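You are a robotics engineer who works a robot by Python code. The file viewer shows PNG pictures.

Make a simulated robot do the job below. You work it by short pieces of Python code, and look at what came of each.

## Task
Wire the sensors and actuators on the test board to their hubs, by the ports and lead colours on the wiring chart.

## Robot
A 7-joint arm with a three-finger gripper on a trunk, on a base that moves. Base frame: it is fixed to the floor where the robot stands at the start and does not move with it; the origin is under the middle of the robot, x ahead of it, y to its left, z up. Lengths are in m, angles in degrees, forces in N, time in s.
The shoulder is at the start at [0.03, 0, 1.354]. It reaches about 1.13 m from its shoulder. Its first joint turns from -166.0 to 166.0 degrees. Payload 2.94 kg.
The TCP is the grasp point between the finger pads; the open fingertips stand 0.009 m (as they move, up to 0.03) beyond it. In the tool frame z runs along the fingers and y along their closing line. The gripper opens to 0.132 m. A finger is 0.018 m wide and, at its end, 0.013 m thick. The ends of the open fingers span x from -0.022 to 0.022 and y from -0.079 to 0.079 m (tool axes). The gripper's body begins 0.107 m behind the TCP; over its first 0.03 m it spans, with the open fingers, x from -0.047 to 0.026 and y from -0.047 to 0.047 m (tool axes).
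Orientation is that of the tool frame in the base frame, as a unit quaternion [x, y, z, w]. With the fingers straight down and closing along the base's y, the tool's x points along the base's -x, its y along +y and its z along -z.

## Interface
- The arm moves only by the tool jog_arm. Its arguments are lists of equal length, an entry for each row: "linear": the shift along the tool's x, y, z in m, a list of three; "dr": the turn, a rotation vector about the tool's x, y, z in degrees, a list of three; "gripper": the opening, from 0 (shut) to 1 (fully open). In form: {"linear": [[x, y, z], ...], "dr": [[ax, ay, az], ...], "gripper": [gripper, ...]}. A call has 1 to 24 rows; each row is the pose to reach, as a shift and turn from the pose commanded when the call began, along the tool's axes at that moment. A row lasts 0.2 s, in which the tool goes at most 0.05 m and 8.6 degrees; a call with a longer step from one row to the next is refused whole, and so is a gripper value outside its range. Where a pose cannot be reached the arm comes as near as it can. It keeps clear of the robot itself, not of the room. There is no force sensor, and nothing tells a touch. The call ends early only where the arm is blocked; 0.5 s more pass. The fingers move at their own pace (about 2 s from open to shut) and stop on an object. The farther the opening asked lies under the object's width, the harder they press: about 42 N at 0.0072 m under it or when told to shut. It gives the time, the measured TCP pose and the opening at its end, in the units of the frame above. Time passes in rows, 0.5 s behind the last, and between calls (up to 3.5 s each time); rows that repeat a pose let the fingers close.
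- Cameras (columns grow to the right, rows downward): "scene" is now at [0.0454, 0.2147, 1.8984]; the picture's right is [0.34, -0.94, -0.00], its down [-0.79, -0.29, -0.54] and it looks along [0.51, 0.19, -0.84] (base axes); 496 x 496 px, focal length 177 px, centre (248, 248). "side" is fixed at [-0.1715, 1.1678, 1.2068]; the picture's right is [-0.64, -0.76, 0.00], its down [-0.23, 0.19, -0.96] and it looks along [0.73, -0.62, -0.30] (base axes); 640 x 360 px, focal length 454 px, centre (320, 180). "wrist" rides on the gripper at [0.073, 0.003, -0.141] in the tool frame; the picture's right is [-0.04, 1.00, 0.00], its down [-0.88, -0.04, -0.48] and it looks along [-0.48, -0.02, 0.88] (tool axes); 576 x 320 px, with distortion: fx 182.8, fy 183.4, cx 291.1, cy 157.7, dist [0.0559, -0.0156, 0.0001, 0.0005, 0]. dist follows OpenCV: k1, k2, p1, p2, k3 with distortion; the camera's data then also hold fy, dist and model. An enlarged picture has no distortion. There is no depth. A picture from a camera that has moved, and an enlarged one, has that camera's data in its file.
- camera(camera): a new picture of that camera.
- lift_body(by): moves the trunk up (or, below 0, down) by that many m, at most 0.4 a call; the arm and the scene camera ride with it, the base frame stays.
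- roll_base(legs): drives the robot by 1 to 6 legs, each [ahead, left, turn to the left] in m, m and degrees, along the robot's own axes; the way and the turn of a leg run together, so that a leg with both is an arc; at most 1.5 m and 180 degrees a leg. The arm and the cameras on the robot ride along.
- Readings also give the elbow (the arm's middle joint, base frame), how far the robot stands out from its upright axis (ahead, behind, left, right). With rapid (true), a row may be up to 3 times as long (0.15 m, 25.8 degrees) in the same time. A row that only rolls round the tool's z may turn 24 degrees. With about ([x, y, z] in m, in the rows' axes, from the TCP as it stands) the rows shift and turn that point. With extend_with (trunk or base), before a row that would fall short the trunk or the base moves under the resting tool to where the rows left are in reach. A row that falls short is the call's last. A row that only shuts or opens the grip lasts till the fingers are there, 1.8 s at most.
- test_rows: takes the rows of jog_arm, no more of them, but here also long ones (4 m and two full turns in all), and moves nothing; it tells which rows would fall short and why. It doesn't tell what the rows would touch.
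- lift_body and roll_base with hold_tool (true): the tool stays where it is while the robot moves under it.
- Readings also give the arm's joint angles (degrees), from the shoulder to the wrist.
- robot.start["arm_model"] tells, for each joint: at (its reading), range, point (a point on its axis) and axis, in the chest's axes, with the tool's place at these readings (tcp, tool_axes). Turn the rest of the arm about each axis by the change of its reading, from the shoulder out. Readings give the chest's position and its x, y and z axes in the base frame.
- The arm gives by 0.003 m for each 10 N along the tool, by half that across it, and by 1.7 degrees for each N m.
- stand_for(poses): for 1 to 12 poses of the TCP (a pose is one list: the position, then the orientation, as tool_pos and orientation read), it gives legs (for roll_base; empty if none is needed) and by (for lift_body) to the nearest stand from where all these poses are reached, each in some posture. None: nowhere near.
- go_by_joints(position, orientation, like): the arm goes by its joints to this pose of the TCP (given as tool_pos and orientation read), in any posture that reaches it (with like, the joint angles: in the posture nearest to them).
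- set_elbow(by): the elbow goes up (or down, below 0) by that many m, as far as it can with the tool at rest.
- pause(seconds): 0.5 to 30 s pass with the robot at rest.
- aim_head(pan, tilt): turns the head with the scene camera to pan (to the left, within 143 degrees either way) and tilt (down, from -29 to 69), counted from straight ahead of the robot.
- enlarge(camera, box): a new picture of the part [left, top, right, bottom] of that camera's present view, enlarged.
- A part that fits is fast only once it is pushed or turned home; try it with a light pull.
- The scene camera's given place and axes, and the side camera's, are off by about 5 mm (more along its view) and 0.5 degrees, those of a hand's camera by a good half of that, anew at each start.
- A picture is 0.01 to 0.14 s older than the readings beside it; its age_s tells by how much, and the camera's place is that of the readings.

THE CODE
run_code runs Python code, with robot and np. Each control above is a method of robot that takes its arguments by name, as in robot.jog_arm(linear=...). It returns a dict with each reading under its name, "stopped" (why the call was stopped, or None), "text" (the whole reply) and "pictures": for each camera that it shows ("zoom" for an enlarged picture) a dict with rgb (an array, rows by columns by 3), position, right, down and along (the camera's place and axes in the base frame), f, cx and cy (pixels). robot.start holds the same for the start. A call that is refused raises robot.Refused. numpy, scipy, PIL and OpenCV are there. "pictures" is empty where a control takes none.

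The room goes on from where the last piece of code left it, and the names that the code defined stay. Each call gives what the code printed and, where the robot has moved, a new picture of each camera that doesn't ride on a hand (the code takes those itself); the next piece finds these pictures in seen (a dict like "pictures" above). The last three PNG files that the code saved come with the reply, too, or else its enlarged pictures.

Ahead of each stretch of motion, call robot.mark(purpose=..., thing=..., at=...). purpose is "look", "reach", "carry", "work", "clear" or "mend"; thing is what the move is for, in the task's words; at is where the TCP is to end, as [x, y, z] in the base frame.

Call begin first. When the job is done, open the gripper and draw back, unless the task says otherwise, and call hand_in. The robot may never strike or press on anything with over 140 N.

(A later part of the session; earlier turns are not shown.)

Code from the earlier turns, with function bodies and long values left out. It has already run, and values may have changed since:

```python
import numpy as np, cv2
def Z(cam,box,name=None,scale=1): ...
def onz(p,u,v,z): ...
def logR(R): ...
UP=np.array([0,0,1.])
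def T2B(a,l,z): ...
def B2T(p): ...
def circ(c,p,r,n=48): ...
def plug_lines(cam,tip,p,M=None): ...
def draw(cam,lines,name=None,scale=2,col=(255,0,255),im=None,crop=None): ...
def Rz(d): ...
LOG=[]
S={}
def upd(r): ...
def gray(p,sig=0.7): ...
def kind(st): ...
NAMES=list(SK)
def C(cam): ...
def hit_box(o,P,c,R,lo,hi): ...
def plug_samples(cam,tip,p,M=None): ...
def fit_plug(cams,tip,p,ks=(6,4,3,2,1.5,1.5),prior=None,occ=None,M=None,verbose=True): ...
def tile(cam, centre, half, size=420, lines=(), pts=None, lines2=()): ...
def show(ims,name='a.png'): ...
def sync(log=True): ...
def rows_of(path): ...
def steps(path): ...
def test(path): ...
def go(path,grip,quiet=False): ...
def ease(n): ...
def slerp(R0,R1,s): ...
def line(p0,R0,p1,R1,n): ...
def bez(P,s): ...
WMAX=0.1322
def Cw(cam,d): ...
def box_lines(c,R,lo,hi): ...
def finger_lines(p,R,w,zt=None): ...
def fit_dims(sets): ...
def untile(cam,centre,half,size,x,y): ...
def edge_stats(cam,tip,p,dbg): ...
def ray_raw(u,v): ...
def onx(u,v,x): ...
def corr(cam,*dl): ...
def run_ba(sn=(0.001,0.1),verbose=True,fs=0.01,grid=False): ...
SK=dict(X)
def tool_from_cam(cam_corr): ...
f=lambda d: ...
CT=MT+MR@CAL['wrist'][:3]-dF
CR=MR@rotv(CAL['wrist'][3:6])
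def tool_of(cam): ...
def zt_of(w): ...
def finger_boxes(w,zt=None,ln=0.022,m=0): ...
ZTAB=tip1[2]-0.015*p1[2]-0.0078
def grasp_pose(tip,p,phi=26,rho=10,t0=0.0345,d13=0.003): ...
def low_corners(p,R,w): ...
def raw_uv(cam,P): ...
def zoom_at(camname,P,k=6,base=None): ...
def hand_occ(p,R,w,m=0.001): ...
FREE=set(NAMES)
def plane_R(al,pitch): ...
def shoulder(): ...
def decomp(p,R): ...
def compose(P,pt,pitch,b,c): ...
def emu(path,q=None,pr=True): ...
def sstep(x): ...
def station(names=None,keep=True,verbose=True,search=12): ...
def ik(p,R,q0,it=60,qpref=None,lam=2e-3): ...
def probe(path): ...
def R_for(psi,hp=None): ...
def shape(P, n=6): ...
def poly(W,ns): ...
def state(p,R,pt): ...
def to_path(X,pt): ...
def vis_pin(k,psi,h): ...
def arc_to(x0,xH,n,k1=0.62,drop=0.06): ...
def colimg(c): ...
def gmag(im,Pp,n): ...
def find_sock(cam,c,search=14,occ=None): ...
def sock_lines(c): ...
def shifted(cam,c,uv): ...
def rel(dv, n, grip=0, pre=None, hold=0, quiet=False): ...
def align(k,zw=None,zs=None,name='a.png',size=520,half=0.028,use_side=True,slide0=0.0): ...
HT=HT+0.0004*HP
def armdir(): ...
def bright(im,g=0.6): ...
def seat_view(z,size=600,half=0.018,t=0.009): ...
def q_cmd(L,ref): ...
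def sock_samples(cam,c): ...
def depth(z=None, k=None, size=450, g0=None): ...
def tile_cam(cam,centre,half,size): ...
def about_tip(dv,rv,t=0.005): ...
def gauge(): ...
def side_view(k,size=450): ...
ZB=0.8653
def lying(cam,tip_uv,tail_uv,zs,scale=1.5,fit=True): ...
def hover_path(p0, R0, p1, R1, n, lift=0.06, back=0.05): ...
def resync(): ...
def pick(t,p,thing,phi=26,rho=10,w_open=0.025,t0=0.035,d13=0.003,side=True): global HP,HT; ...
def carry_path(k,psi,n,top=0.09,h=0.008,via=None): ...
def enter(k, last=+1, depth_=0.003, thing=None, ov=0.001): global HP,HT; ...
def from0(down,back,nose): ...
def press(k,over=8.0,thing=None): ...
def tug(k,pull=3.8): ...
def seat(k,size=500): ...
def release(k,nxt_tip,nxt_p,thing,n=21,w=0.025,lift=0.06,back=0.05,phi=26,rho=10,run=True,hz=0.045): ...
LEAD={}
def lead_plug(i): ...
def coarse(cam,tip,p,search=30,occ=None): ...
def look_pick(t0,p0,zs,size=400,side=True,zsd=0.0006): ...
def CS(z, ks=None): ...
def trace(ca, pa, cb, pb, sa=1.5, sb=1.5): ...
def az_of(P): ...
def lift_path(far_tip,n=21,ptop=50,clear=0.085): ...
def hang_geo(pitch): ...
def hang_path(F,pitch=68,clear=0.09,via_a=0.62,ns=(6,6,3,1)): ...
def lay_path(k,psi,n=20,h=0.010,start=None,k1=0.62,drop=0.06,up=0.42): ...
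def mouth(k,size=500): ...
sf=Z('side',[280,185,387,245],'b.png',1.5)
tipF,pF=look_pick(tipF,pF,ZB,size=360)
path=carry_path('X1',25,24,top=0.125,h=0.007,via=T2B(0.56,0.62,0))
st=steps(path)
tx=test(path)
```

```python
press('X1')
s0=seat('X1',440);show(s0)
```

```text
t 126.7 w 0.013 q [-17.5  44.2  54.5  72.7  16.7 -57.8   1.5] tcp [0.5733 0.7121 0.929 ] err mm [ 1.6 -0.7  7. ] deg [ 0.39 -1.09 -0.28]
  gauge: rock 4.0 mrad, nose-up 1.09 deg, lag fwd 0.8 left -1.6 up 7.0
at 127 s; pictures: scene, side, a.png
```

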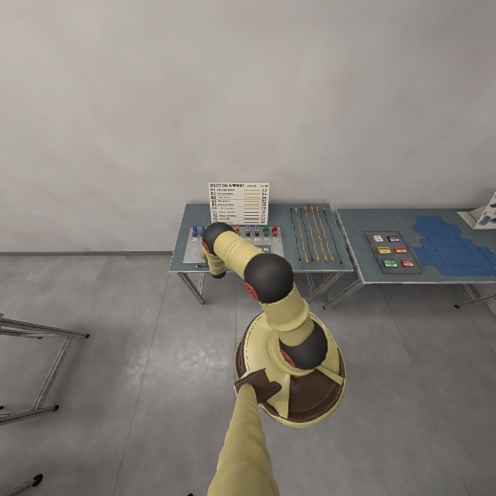

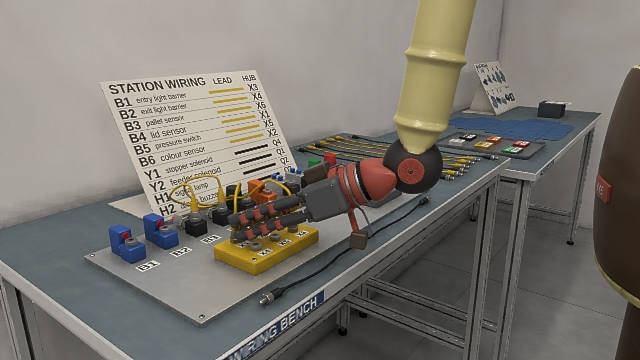

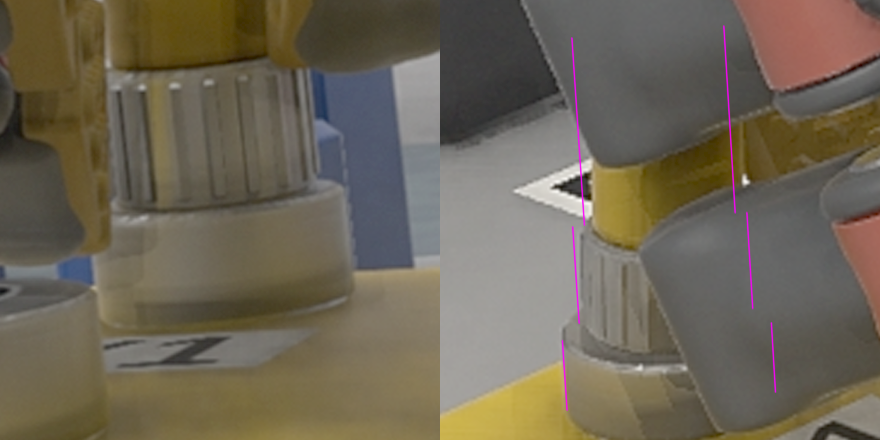

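```python
def tug_ok(k,name='c.png'):
    z0=S['tp'][2];a=seat(k,330);tug(k);b=seat(k,330);show([a[0],b[0],a[1],b[1]],name)
    A0=gray(dict(rgb=a[0]),1.0)[185:300,90:290];B0=gray(dict(rgb=b[0]),1.0);r=cv2.matchTemplate(B0[165:330,80:300],A0,cv2.TM_CCOEFF_NORMED);j=np.unravel_index(r.argmax(),r.shape);dy=(j[0]-20)/330*32
    print('rose: reading %.1f mm, picture %.1f mm'%((S['tp'][2]-z0)*1e3,dy));return (S['tp'][2]-z0)<0.0016 and dy<0.9
assert tug_ok('X1')
tN,pN=lead_plug(4)
release('X1',tN,pN,'near plug of the third yellow lead',n=22,lift=0.09)
```

```text
t 127.7 w 0.013 q [-17.4  43.5  54.6  73.3  16.3 -57.4   1.4] tcp [0.5734 0.7113 0.9305] err mm [-0.3 -3.4 -2.7] deg [-0.78  0.48  0.14]
  gauge: rock 6.5 mrad, nose-up -0.86 deg, lag fwd -2.4 left -2.4 up -2.7
rose: reading 1.4 mm, picture 0.2 mm
lead 4 [0.473  0.0602 0.8653] [-1.     0.004  0.018]
[0.064 8.245] every row is in reach
max dq [ 7.  6.  3.  7.  6. 10.  7.] min [-17.  18.  21.  59.  -4. -62. -25.] max [ 47.  60.  43. 106.  15.  69.   3.] end [ 47.  60.  21.  59.  -3.  68. -25.   0.] err 0.4
Traceback (most recent call last):
  File "code79", line 8, in <module>
    release('X1',tN,pN,'near plug of the third yellow lead',n=22,lift=0.09)
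    ~~~~~~~^^^^^^^^^^^^^^^^^^^^^^^^^^^^^^^^^^^^^^^^^^^^^^^^^^^^^^^^^^^^^^^^
  File "code64", line 8, in release
    assert 'every row' in tx and st[0]<0.05 and st[1]<8.6
           ^^^^^^^^^^^^^^^^^^^^^^^^^^^^^^^^^^^^^^^^^^^^^^
AssertionError
at 128 s; pictures: scene, side, c.png
```

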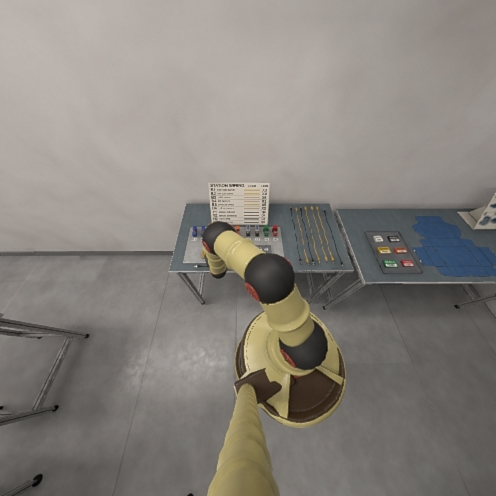

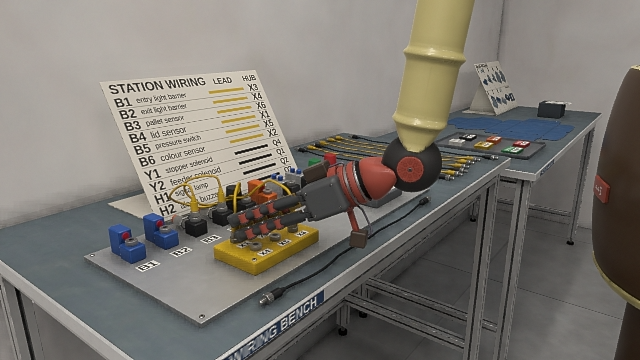

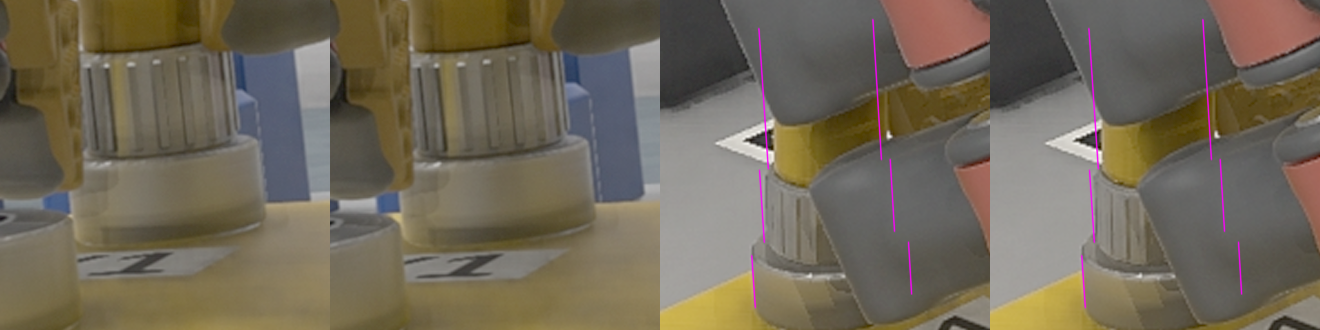

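```python
def retime(dense,start,vmax=0.047,wmax=8.2,nmax=24,ramp=(5,4),slow=None):
    pp=[start]+list(dense)
    c=np.array([max(np.linalg.norm(a[0]-b[0])/vmax,np.degrees(np.linalg.norm(logR(a[1].T@b[1])))/wmax) for a,b in zip(pp,pp[1:])])
    if slow is not None: c=c*slow
    L=np.r_[0,np.cumsum(c)];n=4
    while True:
        i=np.arange(n)+0.5;v=np.minimum(1,np.minimum(sstep(i/ramp[0])*0.93+0.07,sstep((n-i)/ramp[1])*0.93+0.07))
        if v.sum()>=L[-1]:break
        n+=1
    u=np.cumsum(v)/v.sum()*L[-1];out=[]
    for x in u:
        j=int(np.clip(np.searchsorted(L,x)-1,0,len(c)-1));f=np.clip((x-L[j])/max(c[j],1e-9),0,1);out.append((pp[j][0]+(pp[j+1][0]-pp[j][0])*f,slerp(pp[j][1],pp[j+1][1],f)))
    return out
def grid(lo,hi,st=0.006):
    ax=[np.linspace(a,b,max(2,int(np.ceil((b-a)/st))+1)) for a,b in zip(lo,hi)];G=np.stack(np.meshgrid(*ax,indexing='ij'),-1);m=np.ones(G.shape[:3],bool);m[1:-1,1:-1,1:-1]=False;return G[m]
def hand_pts(w):
    zt=zt_of(w);P={}
    P['fingers']=np.vstack([grid(lo,hi) for lo,hi in finger_boxes(w,ln=0.03)]+[grid([lo[0]-.002,lo[1]-(.008 if lo[1]<0 else 0),zt-0.09],[hi[0]+.002,hi[1]+(.008 if lo[1]>0 else 0),zt-0.024]) for lo,hi in finger_boxes(w)]+[grid([-.024,-.044,-0.11],[.024,.044,zt-0.09],0.01)])
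    P['body']=np.vstack([grid([-.027,-.048,-.17],[.027,.048,-.105],0.01),grid([-.047,-.025,-.15],[-.027,.025,-.105],0.01)])
    P['camera']=np.vstack([grid([-.015,-.014,-.02],[.015,.014,.010],0.007)@CR.T+CT,grid([.03,-.006,-.185],[.075,.008,-.16],0.01)])
    P['wrist']=np.vstack([circ(np.array([0,0,z]),np.array([0,0,1.]),r,20) for z,r in((-.18,.04),(-.2,.042),(-.22,.05),(-.25,.056),(-.28,.056),(-.31,.04))])
    return P
def sd_box(Q,lo,hi): d=np.maximum(np.array(lo)-Q,Q-np.array(hi));return np.linalg.norm(np.maximum(d,0),axis=-1)+np.minimum(d.max(-1),0)
def obstacles():
    O={}
    for k in NAMES:
        a,l,z=B2T(SK[k])
        if k not in FREE: O['plug'+k]=('cyl',a,l,0.008,z,z+0.045)
        O['ring'+k]=('cyl',a,l,0.0095,z-0.008,z)
        if k[0] in 'BYH':
            O['blk'+k]=('box',[a-.015,l-.015,ZB],[a+.015,l+.015,z-.008])
            h={'B1':.019,'B2':.019,'B6':.019,'B3':-.005,'B4':-.005,'B5':.022,'Y1':.008,'Y2':.008,'H1':.024,'H2':.024}[k];wd=.019 if k in('B5','H1','H2') else .012
            O['dev'+k]=('box',[a+.015,l-wd,ZB],[a+.06,l+wd,z+h])
    a,l,z=B2T(SK['X1']);O['hubX']=('box',[a-.078,l-.088-.036,ZB],[a+.017,l+.028,z-.008])
    a,l,z=B2T(SK['Q1']);O['hubQ']=('box',[a-.078,l-.044-.036,ZB],[a+.017,l+.028,z-.008])
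    O['board']=('box',[.493,.21,ZTAB],[.795,.885,ZB]);O['table']=('box',[.43,-.235,ZTAB-.08],[1.05,.97,ZTAB]);return O
def clearance(path,w=0.013,skip=(),pr=True,nshow=4):
    O=obstacles();H=hand_pts(w);best={}
    for i,(p,R) in enumerate(path):
        for hn,P in H.items():
            Q=B2T(P@R.T+p)
            ch=np.where((Q[:,1]>0.29)&(Q[:,1]<0.74)&(Q[:,2]<1.16),(0.822+(Q[:,2]-ZTAB)*0.36-Q[:,0])*0.94,1).min()
            ds={'chart':ch}
            if Q[:,2].min()<0.99:
                for on,o in O.items():
                    if on in skip: continue
                    if o[0]=='box': ds[on]=sd_box(Q,o[1],o[2]).min()
                    else:
                        dr=np.hypot(Q[:,0]-o[1],Q[:,1]-o[2])-o[3];dz=np.maximum(o[4]-Q[:,2],Q[:,2]-o[5]);ds[on]=(np.hypot(np.maximum(dr,0),np.maximum(dz,0))+np.minimum(np.maximum(dr,dz),0)).min()
            for on,d in ds.items():
                if d<best.get((hn,on),(9,))[0]: best[(hn,on)]=(d,i)
    L=sorted(best.items(),key=lambda x:x[1][0])[:nshow]
    if pr: print('clear:','; '.join('%s-%s %.0f mm @%d'%(k[0],k[1],v[0]*1e3,v[1]) for k,v in L))
    return L[0][1][0]
def release(k,nxt_tip,nxt_p,thing,w=0.025,lift=0.06,back=0.05,phi=26,rho=10,run=True,hz=0.045):
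    D=11-S['in0']['depth']*1e3;pn,Rn=from0(D,0,0);off=S['fp']-S['cp0'] if 'cp0' in S else 0
    gp,gR,_,_=grasp_pose(nxt_tip,nxt_p,phi,rho);hov=gp+hz*UP
    pa=retime(hover_path(pn,Rn,hov,gR,70,lift,back),(pn,Rn),ramp=(6,4));path=[(pn,Rn),(pn,Rn)]+pa
    st=steps(path);tx=test(pa if len(pa)<=24 else pa[len(pa)-24:]);print(len(pa),np.round(st,3),tx);o=emu(path);cl=clearance(pa,w,skip=('plug'+k,'ring'+k,'blk'+k))
    if not run: return path
    assert 'every row' in tx and st[0]<0.05 and st[1]<8.6 and cl>0.0
    robot.mark(purpose='clear',thing='plug in '+k,at=pn.tolist())
    n0=max(0,len(pa)-24)
    go(path[:2+n0],[0]+[w/WMAX]*(1+n0),quiet=True);FREE.discard(k)
    robot.mark(purpose='reach',thing=thing,at=hov.tolist());go(pa[n0:],w/WMAX)
path=release('X1',tN,pN,'near plug of the third yellow lead',lift=0.10,back=0.04,run=False)
print(np.array([B2T(p+R@[0,0,.03]) for p,R in path[2::2]]).round(3))
```

```text
21 [0.046 7.559] every row is in reach
max dq [ 5. 10.  4.  9.  6. 11.  6.] min [-17.  18.  21.  59.  -3. -61. -25.] max [ 47.  60.  43. 105.  15.  69.   3.] end [ 47.  60.  21.  59.  -3.  68. -25.   0.] err 0.9
clear: fingers-plugX6 9 mm @3; fingers-hubX 10 mm @0; fingers-ringX4 10 mm @0; fingers-ringX2 15 mm @0
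[[0.596 0.724 0.92 ]
 [0.583 0.708 0.935]
 [0.566 0.657 0.959]
 [0.549 0.569 0.983]
 [0.537 0.476 0.998]
 [0.527 0.382 1.005]
 [0.519 0.289 1.004]
 [0.511 0.199 0.995]
 [0.503 0.113 0.97 ]
 [0.499 0.065 0.93 ]
 [0.499 0.06  0.91 ]]
at 128 s; pictures: scene, side
```

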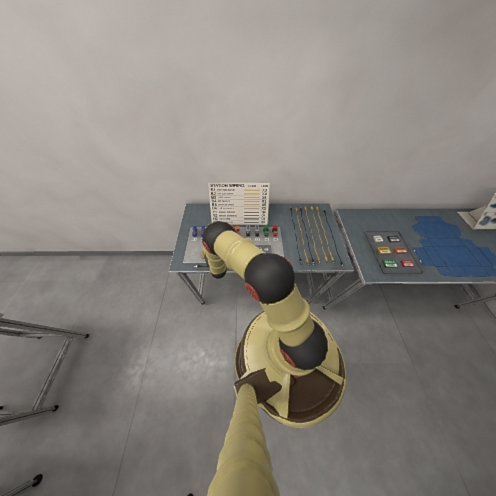

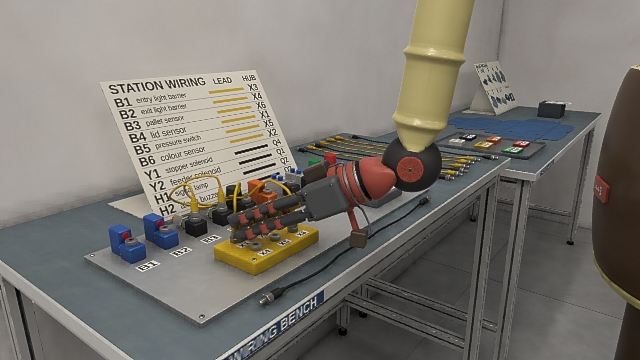

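```python
def rounded(W,rs,n=120):
    W=[np.array(w,float) for w in W];pts=[W[0]]
    for i in range(1,len(W)-1):
        a,b,c=W[i-1],W[i],W[i+1];la=np.linalg.norm(b-a);lc=np.linalg.norm(c-b);r=rs[i-1];r=(r,r) if np.isscalar(r) else r
        ra=min(r[0],np.linalg.norm(b-pts[-1]));rc=min(r[1],lc*(0.6 if i<len(W)-2 else 0.95))
        pts+=[bez([b+(a-b)*ra/la,b,b+(c-b)*rc/lc],s_) for s_ in np.linspace(0,1,16)]
    pts.append(W[-1]);pts=np.array(pts);L=np.r_[0,np.cumsum(np.linalg.norm(np.diff(pts,axis=0),axis=1)+1e-9)];u=np.linspace(0,L[-1],n+1)[1:]
    return np.stack([np.interp(u,L,pts[:,i]) for i in range(3)],1),u
def hover_path(p0,R0,p1,R1,n,lift=0.06,back=0.04):
    e0=np.array(decomp(p0,R0));e1=np.array(decomp(p1,R1));ft=np.array([0,0,0.03]);P0=p0+R0@ft;P1=p1+R1@ft;out=[]
    top=max(P0[2],P1[2])+lift;h=R0[:,2].copy();h[2]=0;h/=np.linalg.norm(h);far_=np.linalg.norm(P1-P0)>0.3
    W=[P0,P0-back*h+0.6*back*UP,np.r_[(P0-(back+0.015)*h)[:2],top],np.r_[P1[:2],P1[2]+(0.06 if far_ else top-P1[2]-0.01)],P1]
    Ps,u=rounded(W,[0.02,(0.04,0.07),(0.12,0.06)],n)
    for P,x in zip(Ps,u):
        k=np.clip((x-0.02)/(u[-1]-0.035),0,1);pitch=e0[0]+(e1[0]-e0[0])*k
        b=e0[1]*(1-sstep((pitch-e0[0]-3)/(52-e0[0])))+e1[1]*sstep((pitch-74)/max(e1[0]-74,5));c=e0[2]*(1-sstep((pitch-e0[0]-3)/(52-e0[0])))+e1[2]*sstep((pitch-50)/(e1[0]-50))
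        out.append(compose(P,ft,pitch,b,c))
    out[-1]=(p1,R1);return out
path=release('X1',tN,pN,'near plug of the third yellow lead',lift=0.095,back=0.035,run=False)
print(np.array([B2T(p+R@[0,0,.03]) for p,R in path[2::2]]).round(3))
release('X1',tN,pN,'near plug of the third yellow lead',lift=0.095,back=0.035)
tN,pN=look_pick(tN,pN,ZTAB,size=360)
sd=Z('side',[120,150,360,285],'b.png',1.5)
sc=Z('scene',[183,205,266,288],'c.png',1.5)
```

```text
22 [0.045 6.531] every row is in reach
max dq [5. 8. 3. 7. 5. 8. 7.] min [-18.  19.  21.  59.  -3. -62. -25.] max [ 47.  60.  42. 105.  16.  69.   3.] end [ 47.  60.  21.  59.  -3.  68. -25.   0.] err 0.1
clear: fingers-hubX 10 mm @0; fingers-ringX4 10 mm @0; fingers-plugX6 14 mm @0; fingers-ringX2 14 mm @0
[[0.595 0.724 0.919]
 [0.574 0.715 0.935]
 [0.556 0.7   0.993]
 [0.545 0.615 1.006]
 [0.538 0.523 1.   ]
 [0.53  0.431 0.994]
 [0.522 0.34  0.988]
 [0.515 0.25  0.982]
 [0.508 0.163 0.976]
 [0.501 0.083 0.953]
 [0.499 0.06  0.915]]
22 [0.045 6.531] every row is in reach
max dq [5. 8. 3. 7. 5. 8. 7.] min [-18.  19.  21.  59.  -3. -62. -25.] max [ 47.  60.  42. 105.  16.  69.   3.] end [ 47.  60.  21.  59.  -3.  68. -25.   0.] err 0.1
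clear: fingers-hubX 10 mm @0; fingers-ringX4 10 mm @0; fingers-plugX6 14 mm @0; fingers-ringX2 14 mm @0
STOP None ["out of reach, approached as far as the arm can: row 13 (row 13: the arm can't take that pose from this posture; short by 0.045 m and 6.0 degrees)"]
t 132.7 w 0.0256 q [ 13.8  28.5  26.1 109.4   5.4   0.5 -12.8] tcp [0.5192 0.3857 1.0218] err mm [  6.7 330.3  85.5] deg [ -5.8  -43.04  12.11]
station Q3 Q4 Q2 Y1 H2 X3 X5 X2 X4 B2 B1 [ 1.3 -1.8 -1.8] [-0.06 -0.01  0.06] max 0.23
Traceback (most recent call last):
  File "code81", line 23, in <module>
    tN,pN=look_pick(tN,pN,ZTAB,size=360)
          ~~~~~~~~~^^^^^^^^^^^^^^^^^^^^^
  File "code65", line 9, in look_pick
    d=station();zw=zoom_at('wrist',t0-0.02*p0,5);cams=[Cw(zw,d)];occ=hand_occ(S['fp'],S['fR'],S['w'])
                                                       ~~^^^^^^
  File "code19", line 4, in Cw
    def Cw(cam,d): return corr(cam,CAL['wrist'],d)
                          ~~~~^^^^^^^^^^^^^^^^^^^^
  File "code22", line 3, in corr
    c=dict(cam);R=camR(cam);p=np.array(cam['position'],float)
TypeError: 'NoneType' object is not iterable
at 133 s; pictures: scene, side, 380_zoom.png, 381_zoom.png, 382_zoom.png
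```

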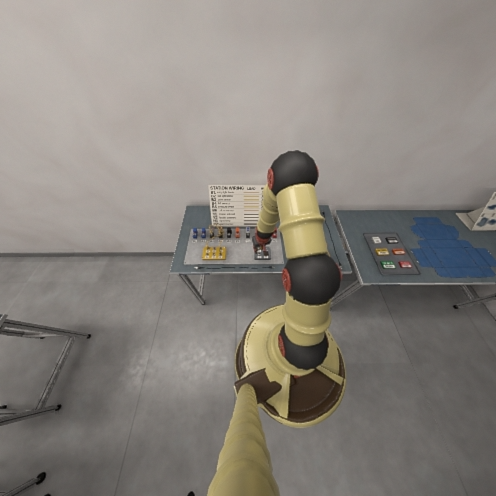

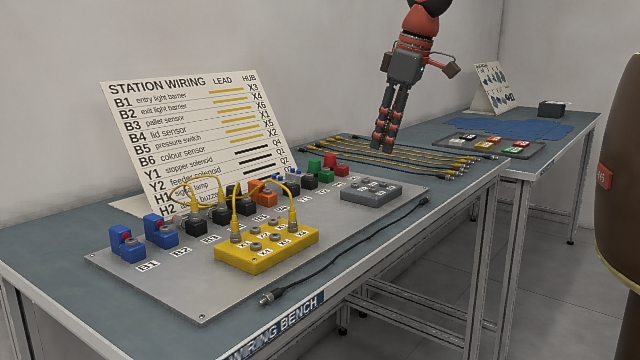

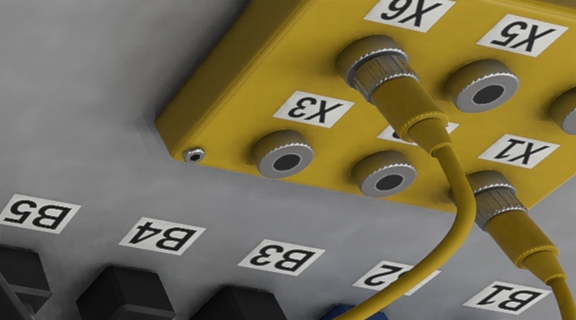

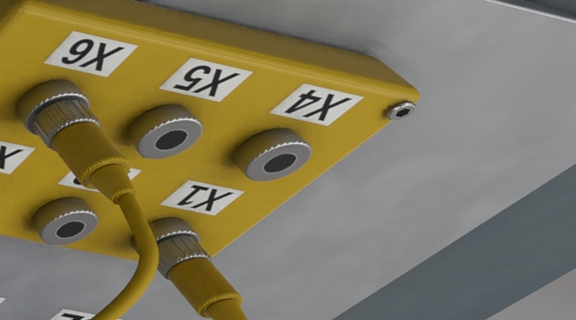

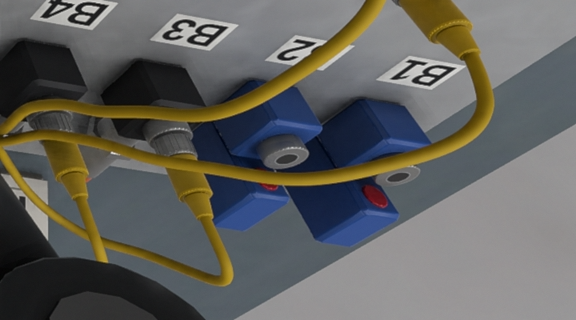

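```python
class Short(Exception): pass
def go(path,grip,quiet=False):
    if np.isscalar(grip):grip=[grip]*len(path)
    assert len(path)<=24
    lin,dr=rows_of(path)
    r=upd(robot.jog_arm(linear=lin,dr=dr,gripper=[float(g) for g in grip]))
    S['cp'],S['cR']=path[-1][0].copy(),path[-1][1].copy();S['g']=grip[-1]
    odd=[l for l in r['text'].split('\n') if l.split(':')[0] not in robot.start]
    sync()
    LOG.append(dict(t=S['t'],cp=S['cp'],cR=S['cR'],tp=S['tp'],tR=S['tR'],p=S['p'],q=S['q'],w=S['w']))
    if not quiet or odd: print('t',S['t'],'w',S['w'],'q',S['q'],'tcp',B2T(S['tp']).round(4),'err mm',(B2T(S['tp']-S['cp'])*1e3).round(1),'deg',B2T(np.degrees(logR(S['tR']@S['cR'].T))).round(2))
    if r['stopped'] or any('reach' in l or 'block' in l for l in odd):
        S['cp'],S['cR']=tool_of(C(S['wpic']));raise Short(str(r['stopped'])+str(odd))
    if odd: print(odd)
    return r
resync()
gp,gR,_,_=grasp_pose(tN,pN);hov=gp+0.045*UP
ft=np.array([0,0,0.03]);x0=state(S['cp'],S['cR'],ft);x1=state(hov,gR,ft);print(x0[3:],x1[3:])
dense=[compose(bez([x0[:3],np.r_[x1[:2],x0[2]-0.01],x1[:3]],s_),ft,x0[3]+(x1[3]-x0[3])*(1-(1-s_)**1.3),x0[4]*(1-s_)+x1[4]*s_,x0[5]+(x1[5]-x0[5])*s_) for s_ in np.linspace(0,1,50)[1:]];dense[-1]=(hov,gR)
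pa=retime(dense,(S['cp'],S['cR']),ramp=(2,4));tx=test(pa);print(len(pa),steps(pa),tx,probe(pa)[0]);o=emu(pa)
assert 'every row' in tx
robot.mark(purpose='reach',thing='near plug of the third yellow lead',at=hov.tolist());go(pa,0.025/WMAX)
tN,pN=look_pick(tN,pN,ZTAB,size=360)
sd=Z('side',[120,150,360,285],'b.png',1.5)
sc=Z('scene',[183,205,266,288],'c.png',1.5)
```

```text
[ 7.49795979e+01 -3.95632393e-02 -7.29335180e+00] [118.58775683   2.49764802 -25.77596618]
11 (np.float64(0.04443830837972076), np.float64(6.783749563485732)) every row is in reach every row is in reach
max dq [ 5.  8.  4.  8.  1. 10.  3.] min [ 15.  23.  21.  58.  -3.   5. -25.] max [ 46.  63.  38. 100.   0.  67.  -8.] end [ 46.  63.  21.  58.  -3.  67. -25.   0.] err 0.0
t 135.9 w 0.0256 q [ 46.5  65.5  10.3  67.8  -2.8  64.4 -24.5] tcp [0.5132 0.0536 0.9386] err mm [ 0.6 -1.8  2.3] deg [-0.11 -0.12 -0.08]
station Q4 Q2 Q3 Q1 Y2 [0.3 0.7 1.4] [-0.04 -0.09  0.01] max 0.21
  fit sd mm [0.05 0.06 0.09] deg [0.25 0.16] n/med [(131, 0.29), (118, 0.21)]
plug [0.473  0.06   0.8653] az -179.7 up 0.9 surface 0.8572 moved [ 0.1 -0.2 -0. ] hand-cmd [ 1.9 -0.4 -0.8]
at 136 s; pictures: scene, side, a.png, b.png, c.png
```

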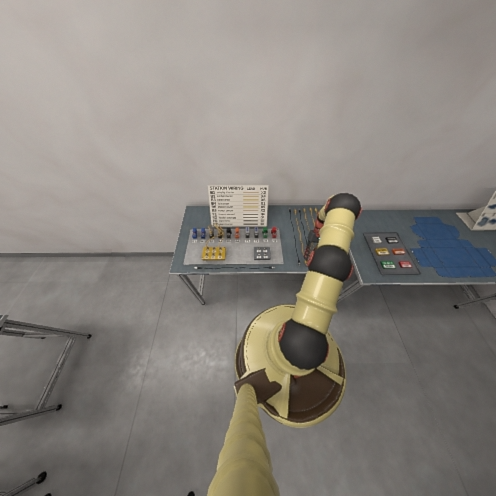

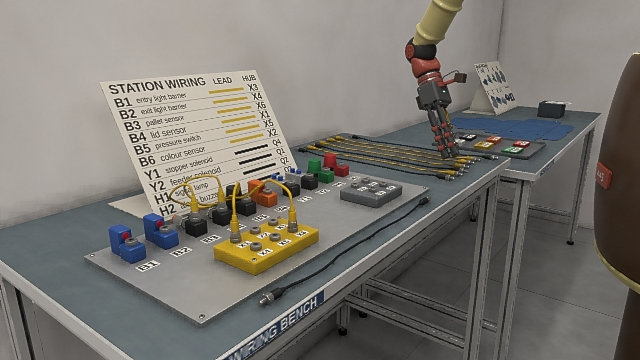

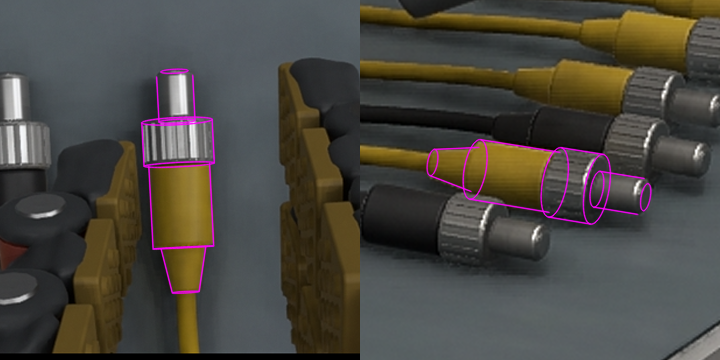

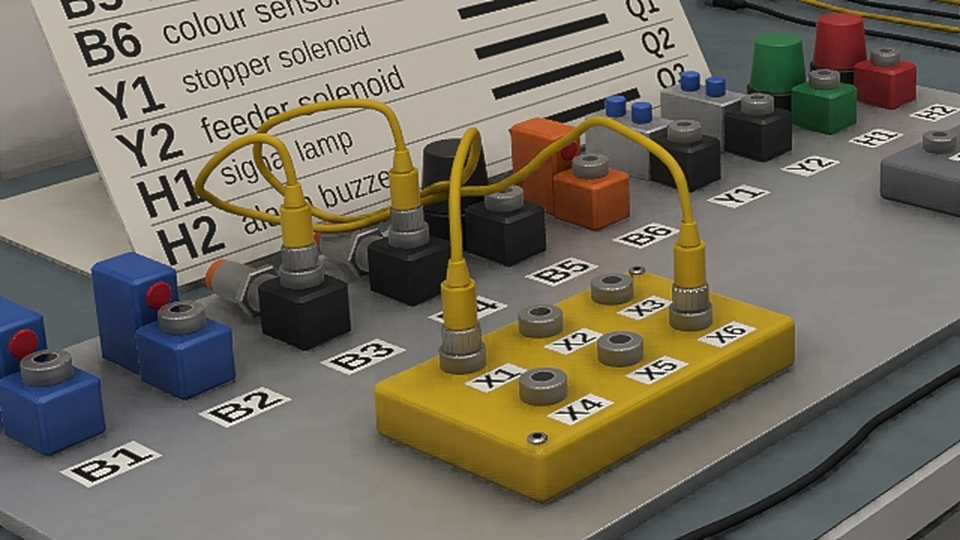

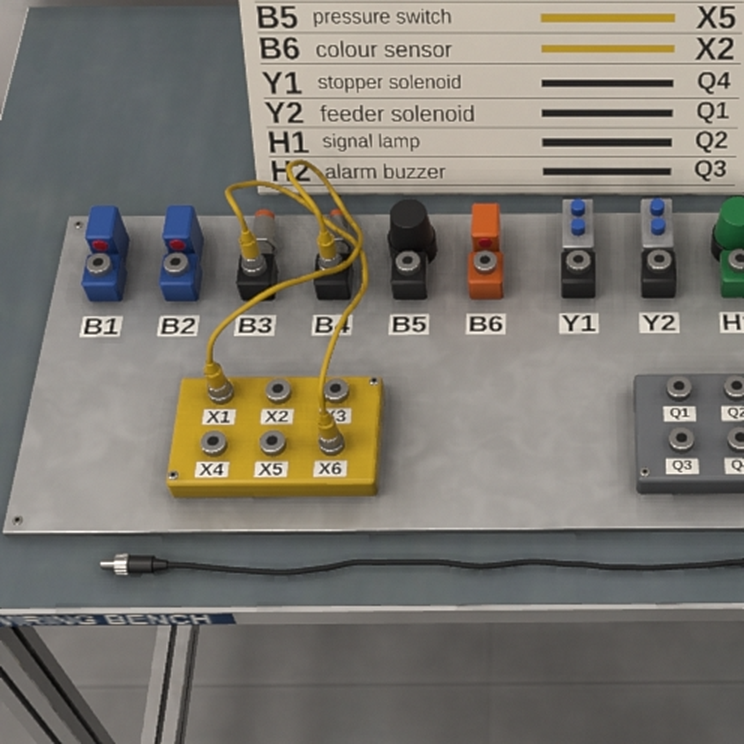

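```python
def hang_path(F,pitch=68,clear=0.09,vias=((0.62,None),),ns=(6,6,3,1)):
    x0=state(S['cp'],S['cR'],HT);off,drop=hang_geo(pitch);zc=ZTAB+drop+clear;H=np.r_[(F-off*az_of(F))[:2],F[2]+drop];q=B2T(x0[:3]);W=[x0]
    for a,l in vias:
        v=T2B(a,(q[1]*0.6+0.08 if l is None else l),zc);W.append(np.r_[v-off*az_of(v),pitch,0,0])
    W+=[np.r_[H[:2],zc-0.01,pitch,0,0],np.r_[H,pitch,0,0],np.r_[H-0.012*UP,pitch,0,0]]
    return to_path(shape(poly(W,ns)),HT)
def checked(path,what='',cl=None):
    st=steps(path);tx=test(path);print(what,len(path),np.round(st,3),tx)
    assert 'every row' in tx and st[0]<0.05 and st[1]<8.6 and len(path)<=24,'bad path'
    return path
F=T2B(0.525,0.842,ZB)
pick(tN,pN,'near plug of the third yellow lead')
assert abs(S['w']-0.0128)<0.001
pl_=checked(lift_path(LEAD[4][1],24,clear=0.13),'lift');o=emu(pl_)
# dry run of what follows
keep=(S['cp'],S['cR']);S['cp'],S['cR']=pl_[-1]
ph=hang_path(F,clear=0.135,vias=((0.60,0.22),),ns=(9,14,3,1));print(len(ph),steps(ph));o2=emu(ph,q=o[-1,:7]);print(np.array([B2T(p+R@HT) for p,R in ph[::3]]).round(3))
S['cp'],S['cR']=keep
```

```text
t 138.9 w 0.0132 q [ 46.4  70.3  10.6  64.1  -2.8  63.4 -25.5] tcp [0.5107 0.0555 0.8941] err mm [-2.4 -0.1  2.9] deg [0.51 0.3  0.26]
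station Q4 Q2 [-0.1  0.9  0.9] [-0.06 -0.02 -0.02] max 0.1
moved [0.  0.3 0.5] in hand [22.9 -0.9 40.9] [ 0.899 -0.024  0.437] plan [23.8  0.  41.7] [0.899 0.    0.438]
lift 24 [0.043 7.778] every row is in reach
max dq [1. 4. 3. 5. 1. 6. 3.] min [ 36.  32.   5.  44.  -3.  24. -25.] max [46. 66. 22. 71. -0. 67.  0.] end [36. 47.  5. 44. -0. 44.  0.  0.] err 0.0
32 (np.float64(0.04529310571550289), np.float64(4.315051715805453))
max dq [4. 6. 2. 6. 0. 2. 0.] min [-23. -11.   6.  46.  -0.  35.   0.] max [ 36.  45.  23. 102.  -0.  48.   0.] end [-23.  14.  23.  86.  -0.  35.   0.   0.] err 0.0
[[0.909 0.079 1.381]
 [0.844 0.105 1.384]
 [0.72  0.153 1.39 ]
 [0.596 0.209 1.397]
 [0.525 0.294 1.399]
 [0.507 0.41  1.397]
 [0.495 0.529 1.395]
 [0.484 0.649 1.393]
 [0.474 0.748 1.372]
 [0.471 0.788 1.309]
 [0.471 0.788 1.264]]
at 139 s; pictures: scene, side, a.png
```

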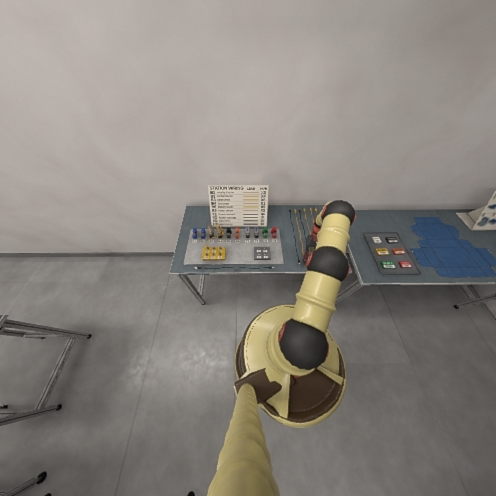

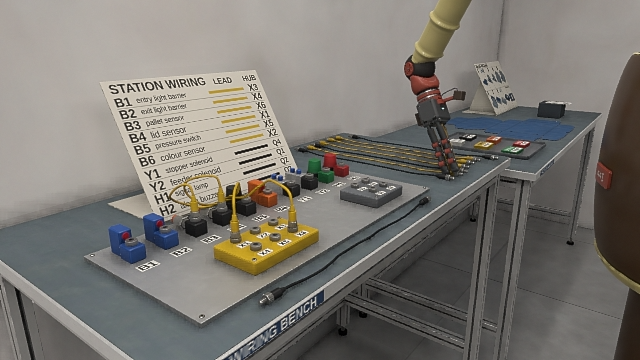

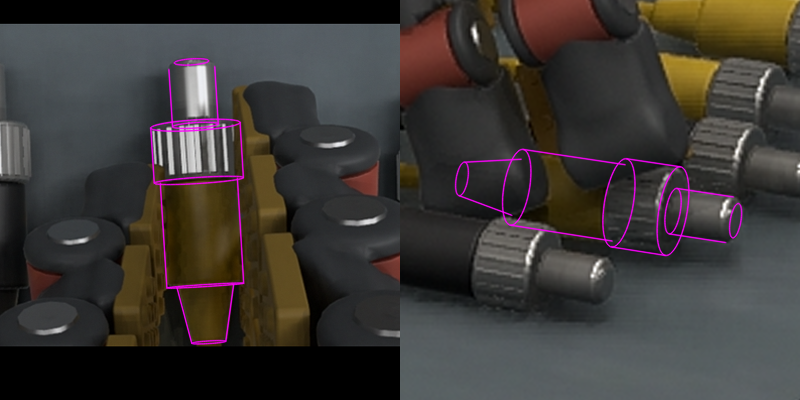

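```python
def hang_to(pts,ns,pitch=68):
    # pts: (a,l,z) of the hanging plug's tip
    x0=state(S['cp'],S['cR'],HT);off,drop=hang_geo(pitch);W=[x0]
    for a,l,z in pts:
        v=T2B(a,l,z+drop);W.append(np.r_[v-off*az_of(v),pitch,0,0])
    return to_path(shape(poly(W,ns)),HT)
robot.mark(purpose='carry',thing='third yellow lead, to B1',at=pl_[-1][0].tolist())
go(pl_,0)
ph=checked(hang_to([(0.64,0.19,0.99),(0.54,0.46,0.992)],(9,7)));robot.mark(purpose='carry',thing='third yellow lead, to B1',at=ph[-1][0].tolist());go(ph,0)
ph=checked(hang_to([(0.518,0.70,0.992),(0.525,0.842,0.975),(0.525,0.842,ZB),(0.525,0.842,ZB-0.012)],(6,4,4,1)));robot.mark(purpose='carry',thing='third yellow lead, to B1',at=ph[-1][0].tolist());go(ph,0)
sd=Z('side',[80,170,340,330],'b.png',1.3)
```

```text
t 144.9 w 0.0132 q [36.4 47.2 -0.6 51.1  1.4 42.  -1.4] tcp [0.9051 0.0777 1.4287] err mm [-2.7 -1.2  2.3] deg [0.48 0.01 0.33]
 21 [0.04  3.779] every row is in reach
t 150.5 w 0.0132 q [  7.5 -10.8  11.2 112.2   1.   45.2  -1.3] tcp [0.468  0.4378 1.4512] err mm [-3.6 -4.2  4.2] deg [ 0.34  0.04 -0.14]
 20 [0.036 3.426] every row is in reach
t 155.2 w 0.0132 q [-22.5  15.4  16.6  92.1   0.4  33.6  -0.1] tcp [0.4699 0.7903 1.3131] err mm [-3.8 -2.9  4.9] deg [0.18 0.22 0.03]
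at 155 s; pictures: scene, side, b.png
```

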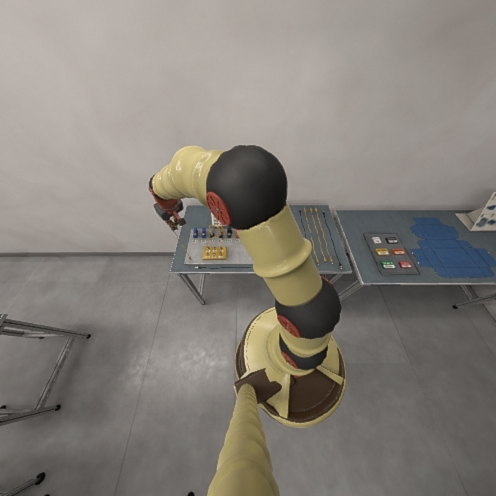

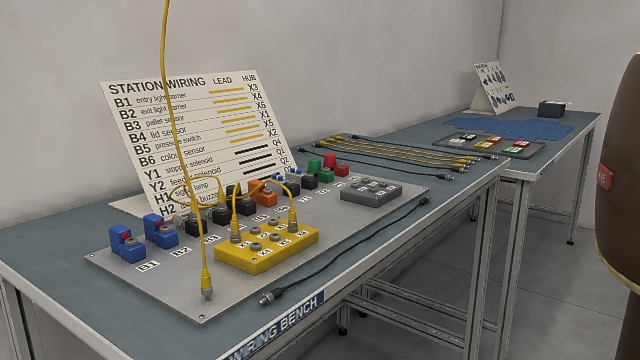

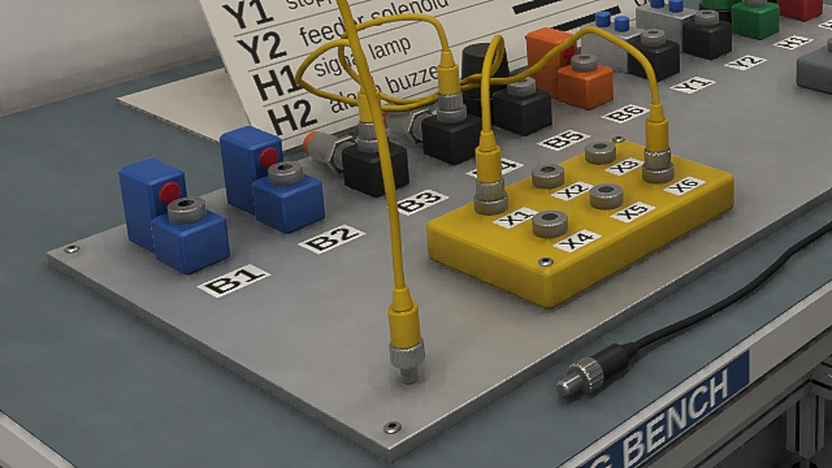

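```python
def lay_path(k,psi,Dc,n=20,h=0.010,pw=1.5):
    # Dc: two control points (a,l) of the line under the hanging branch
    x0=state(S['cp'],S['cR'],HT);Rh=R_for(psi);P1=SK[k]+h*UP;xH=state(P1-Rh@HT,Rh,HT)
    def hz(R): v=R[:,2].copy();v[2]=0;return v/np.linalg.norm(v)
    D0=x0[:3]+hang_geo(x0[3])[0]*hz(S['cR']);D1=P1+0.047*hz(Rh);out=[]
    for x,u in zip(ease(n),np.arange(1,n+1)/n):
        g=1-(1-min(1,x/0.93))**pw;D=bez([D0,T2B(*Dc[0],0),T2B(*Dc[1],0),D1],g);z=x0[2]+(P1[2]-x0[2])*x
        kp=sstep((u-0.05)/0.5);kb=sstep((u-0.5)/0.42);pitch=x0[3]+(xH[3]-x0[3])*kp;P=np.r_[(D-0.06*az_of(D))[:2],z]
        for it in range(4):
            p,R=compose(P,HT,pitch,xH[4]*kb,xH[5]*kb);o=hang_geo(max(pitch,26))[0];o=o+(0.047-hang_geo(max(xH[3],26))[0])*kp;P=np.r_[(D-o*hz(R))[:2],z]
        out.append(compose(P,HT,pitch,xH[4]*kb,xH[5]*kb))
    out[-1]=(P1-Rh@HT,Rh);return out
print(B2T(onz(C(sd),408/1.3,378/1.3,ZB)).round(3))
pL=checked(lay_path('B1',24,[(0.63,0.795),(0.66,0.885)],h=0.010));o=emu(pL);clearance(pL)
print(np.array([B2T(p+R@HT) for p,R in pL[1::3]]).round(3))
robot.mark(purpose='carry',thing='third yellow lead, to B1',at=pL[-1][0].tolist())
go(pL,0);gauge()
t,pp=align('B1',size=500,half=0.028,slide0=-0.002)
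sd=Z('side',[60,160,320,320],'b.png',1.5)
```

```text
[0.532 0.84  0.865]
 20 [0.034 6.141] every row is in reach
max dq [ 1.  5.  2.  4.  4. 11.  2.] min [-22.  14.  24.  62.  -1. -40.  -9.] max [-16.  66.  33.  92.  23.  34.   1.] end [-18.  66.  26.  62.  23. -40.  -9.   0.] err 0.6
clear: fingers-devB1 16 mm @19; fingers-ringB1 17 mm @19; fingers-blkB1 24 mm @19; body-plugX1 30 mm @19
[[0.483 0.784 1.252]
 [0.538 0.784 1.207]
 [0.604 0.809 1.138]
 [0.662 0.832 1.06 ]
 [0.703 0.836 0.986]
 [0.719 0.836 0.932]
 [0.719 0.836 0.91 ]]
t 160.7 w 0.0132 q [-18.2  62.3  30.4  61.3  22.4 -39.9  -8.5] tcp [0.6925 0.8244 0.9541] err mm [-1.9 -1.3  5.1] deg [0.38 0.23 0.41]
  gauge: rock 7.1 mrad, nose-up 0.07 deg, lag fwd -2.3 left 0.2 up 5.1
in hand [23.1 -1.  41.3] [ 0.905 -0.032  0.424] shift [ 0.2 -0.1  0.3] sock ok 0.83
side: slide -3.0 mm dz -0.4 score 4.64 (median 1.97), n 21
tip - socket (a,l,z) mm [-3.73  1.06 13.29] lean deg [-0.8 -0.4] hand - cmd [-3.7  0.7  3.6]
at 161 s; pictures: scene, side, a.png, b.png
```

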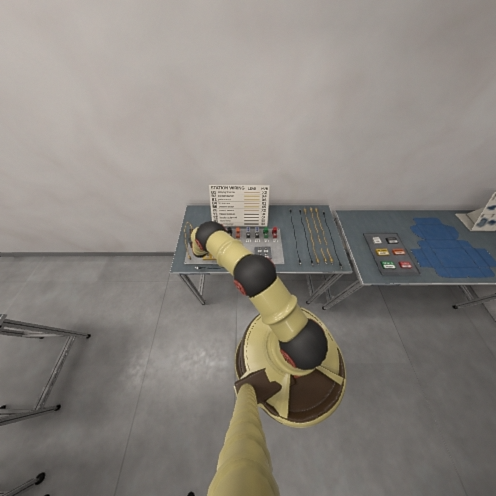

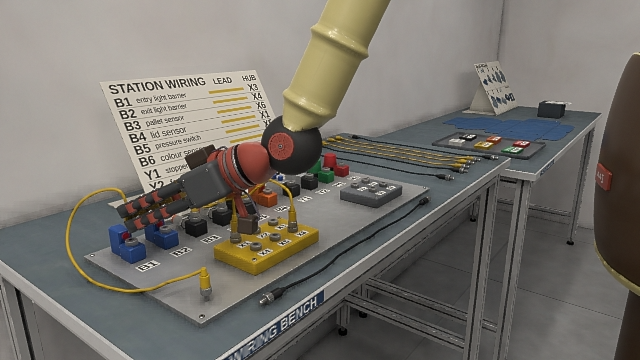

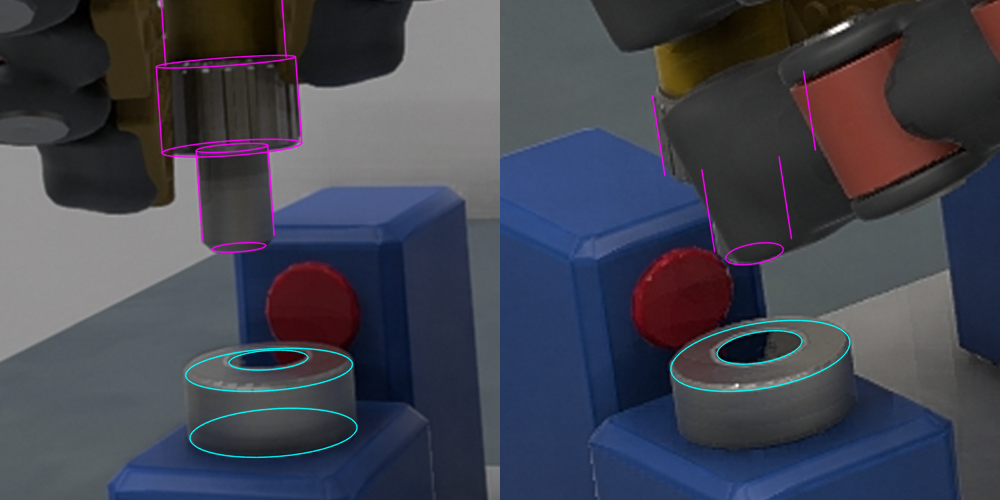

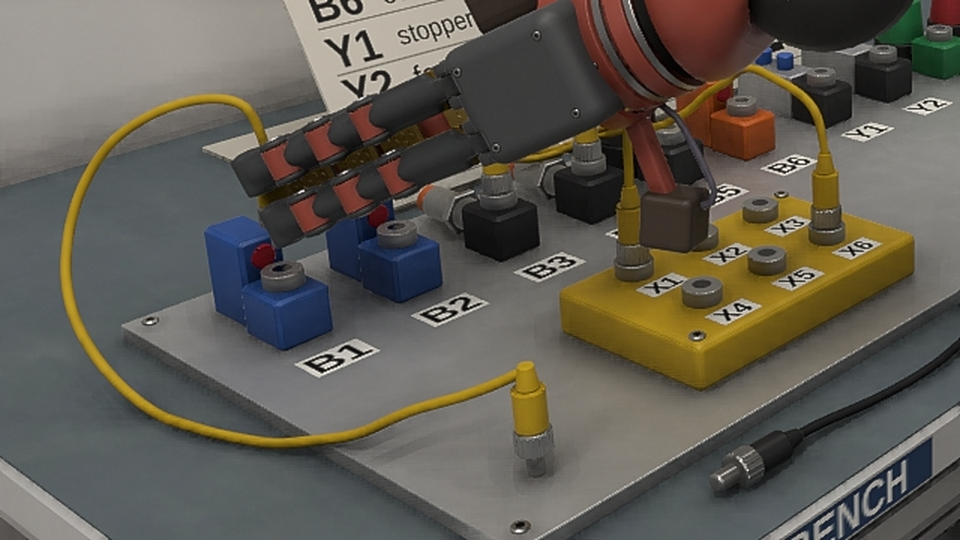

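```python
def side_check(size=700,half=0.02,t=0.02):
    cs=C(S['zs']);ctr=S['tip']-t*S['pp'];a=bright(tile(cs,ctr,half,size));pl=plug_lines(cs,S['tip'],S['pp'])
    return [a,draw(dict(cs,**tile_cam(cs,ctr,half,size)),pl[:6],scale=1,im=a.copy())]
show(side_check(560,0.024))
```

```text
at 161 s; pictures: a.png
```

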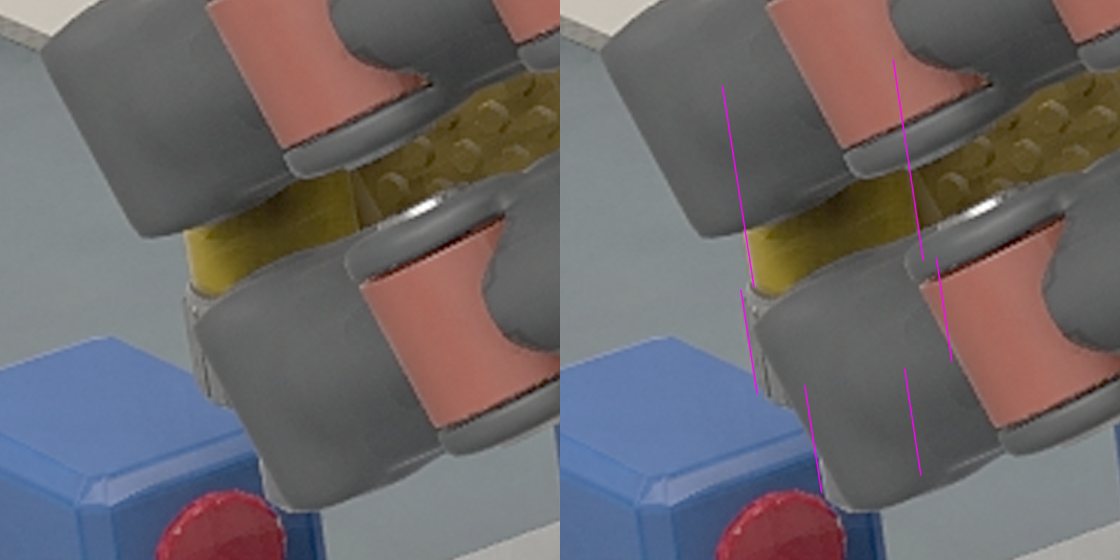

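```python
enter('B1',last=+1)
show(mouth('B1',440))
```

```text
aim fwd 2.1 left -3.2 (asked -2.2)
t 162.6 w 0.0132 q [-18.3  65.1  30.3  59.2  22.4 -41.6  -8.4] tcp [0.6948 0.8227 0.9383] err mm [-2.  -2.4  6. ] deg [ 0.23 -0.1   0.1 ]
  gauge: rock 6.8 mrad, nose-up 0.22 deg, lag fwd -3.1 left -0.5 up 6.0
at 163 s; pictures: scene, side, a.png
```

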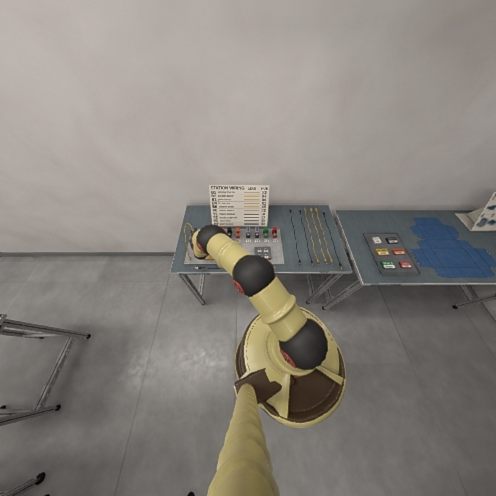

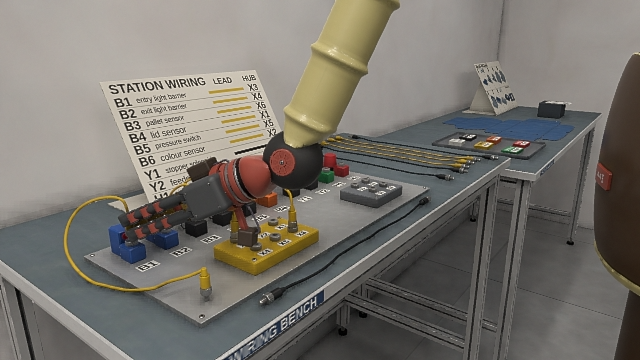

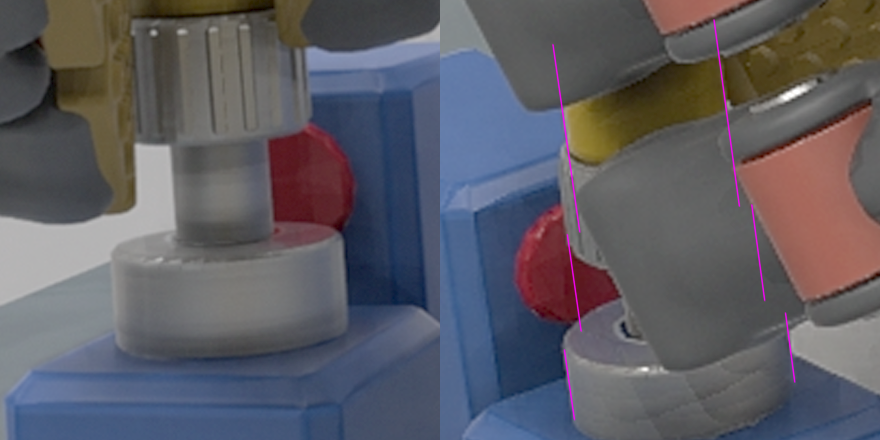

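```python
press('B1',over=10)
s0=seat('B1',440);show(s0)
```

```text
t 164.6 w 0.0128 q [-18.3  66.7  29.8  57.9  22.8 -41.1  -8.9] tcp [0.6915 0.8221 0.9294] err mm [-3.1 -0.9 14.5] deg [ 0.7  -1.12  0.07]
  gauge: rock 3.9 mrad, nose-up 1.31 deg, lag fwd -2.9 left 1.2 up 14.5
at 165 s; pictures: scene, side, a.png
```

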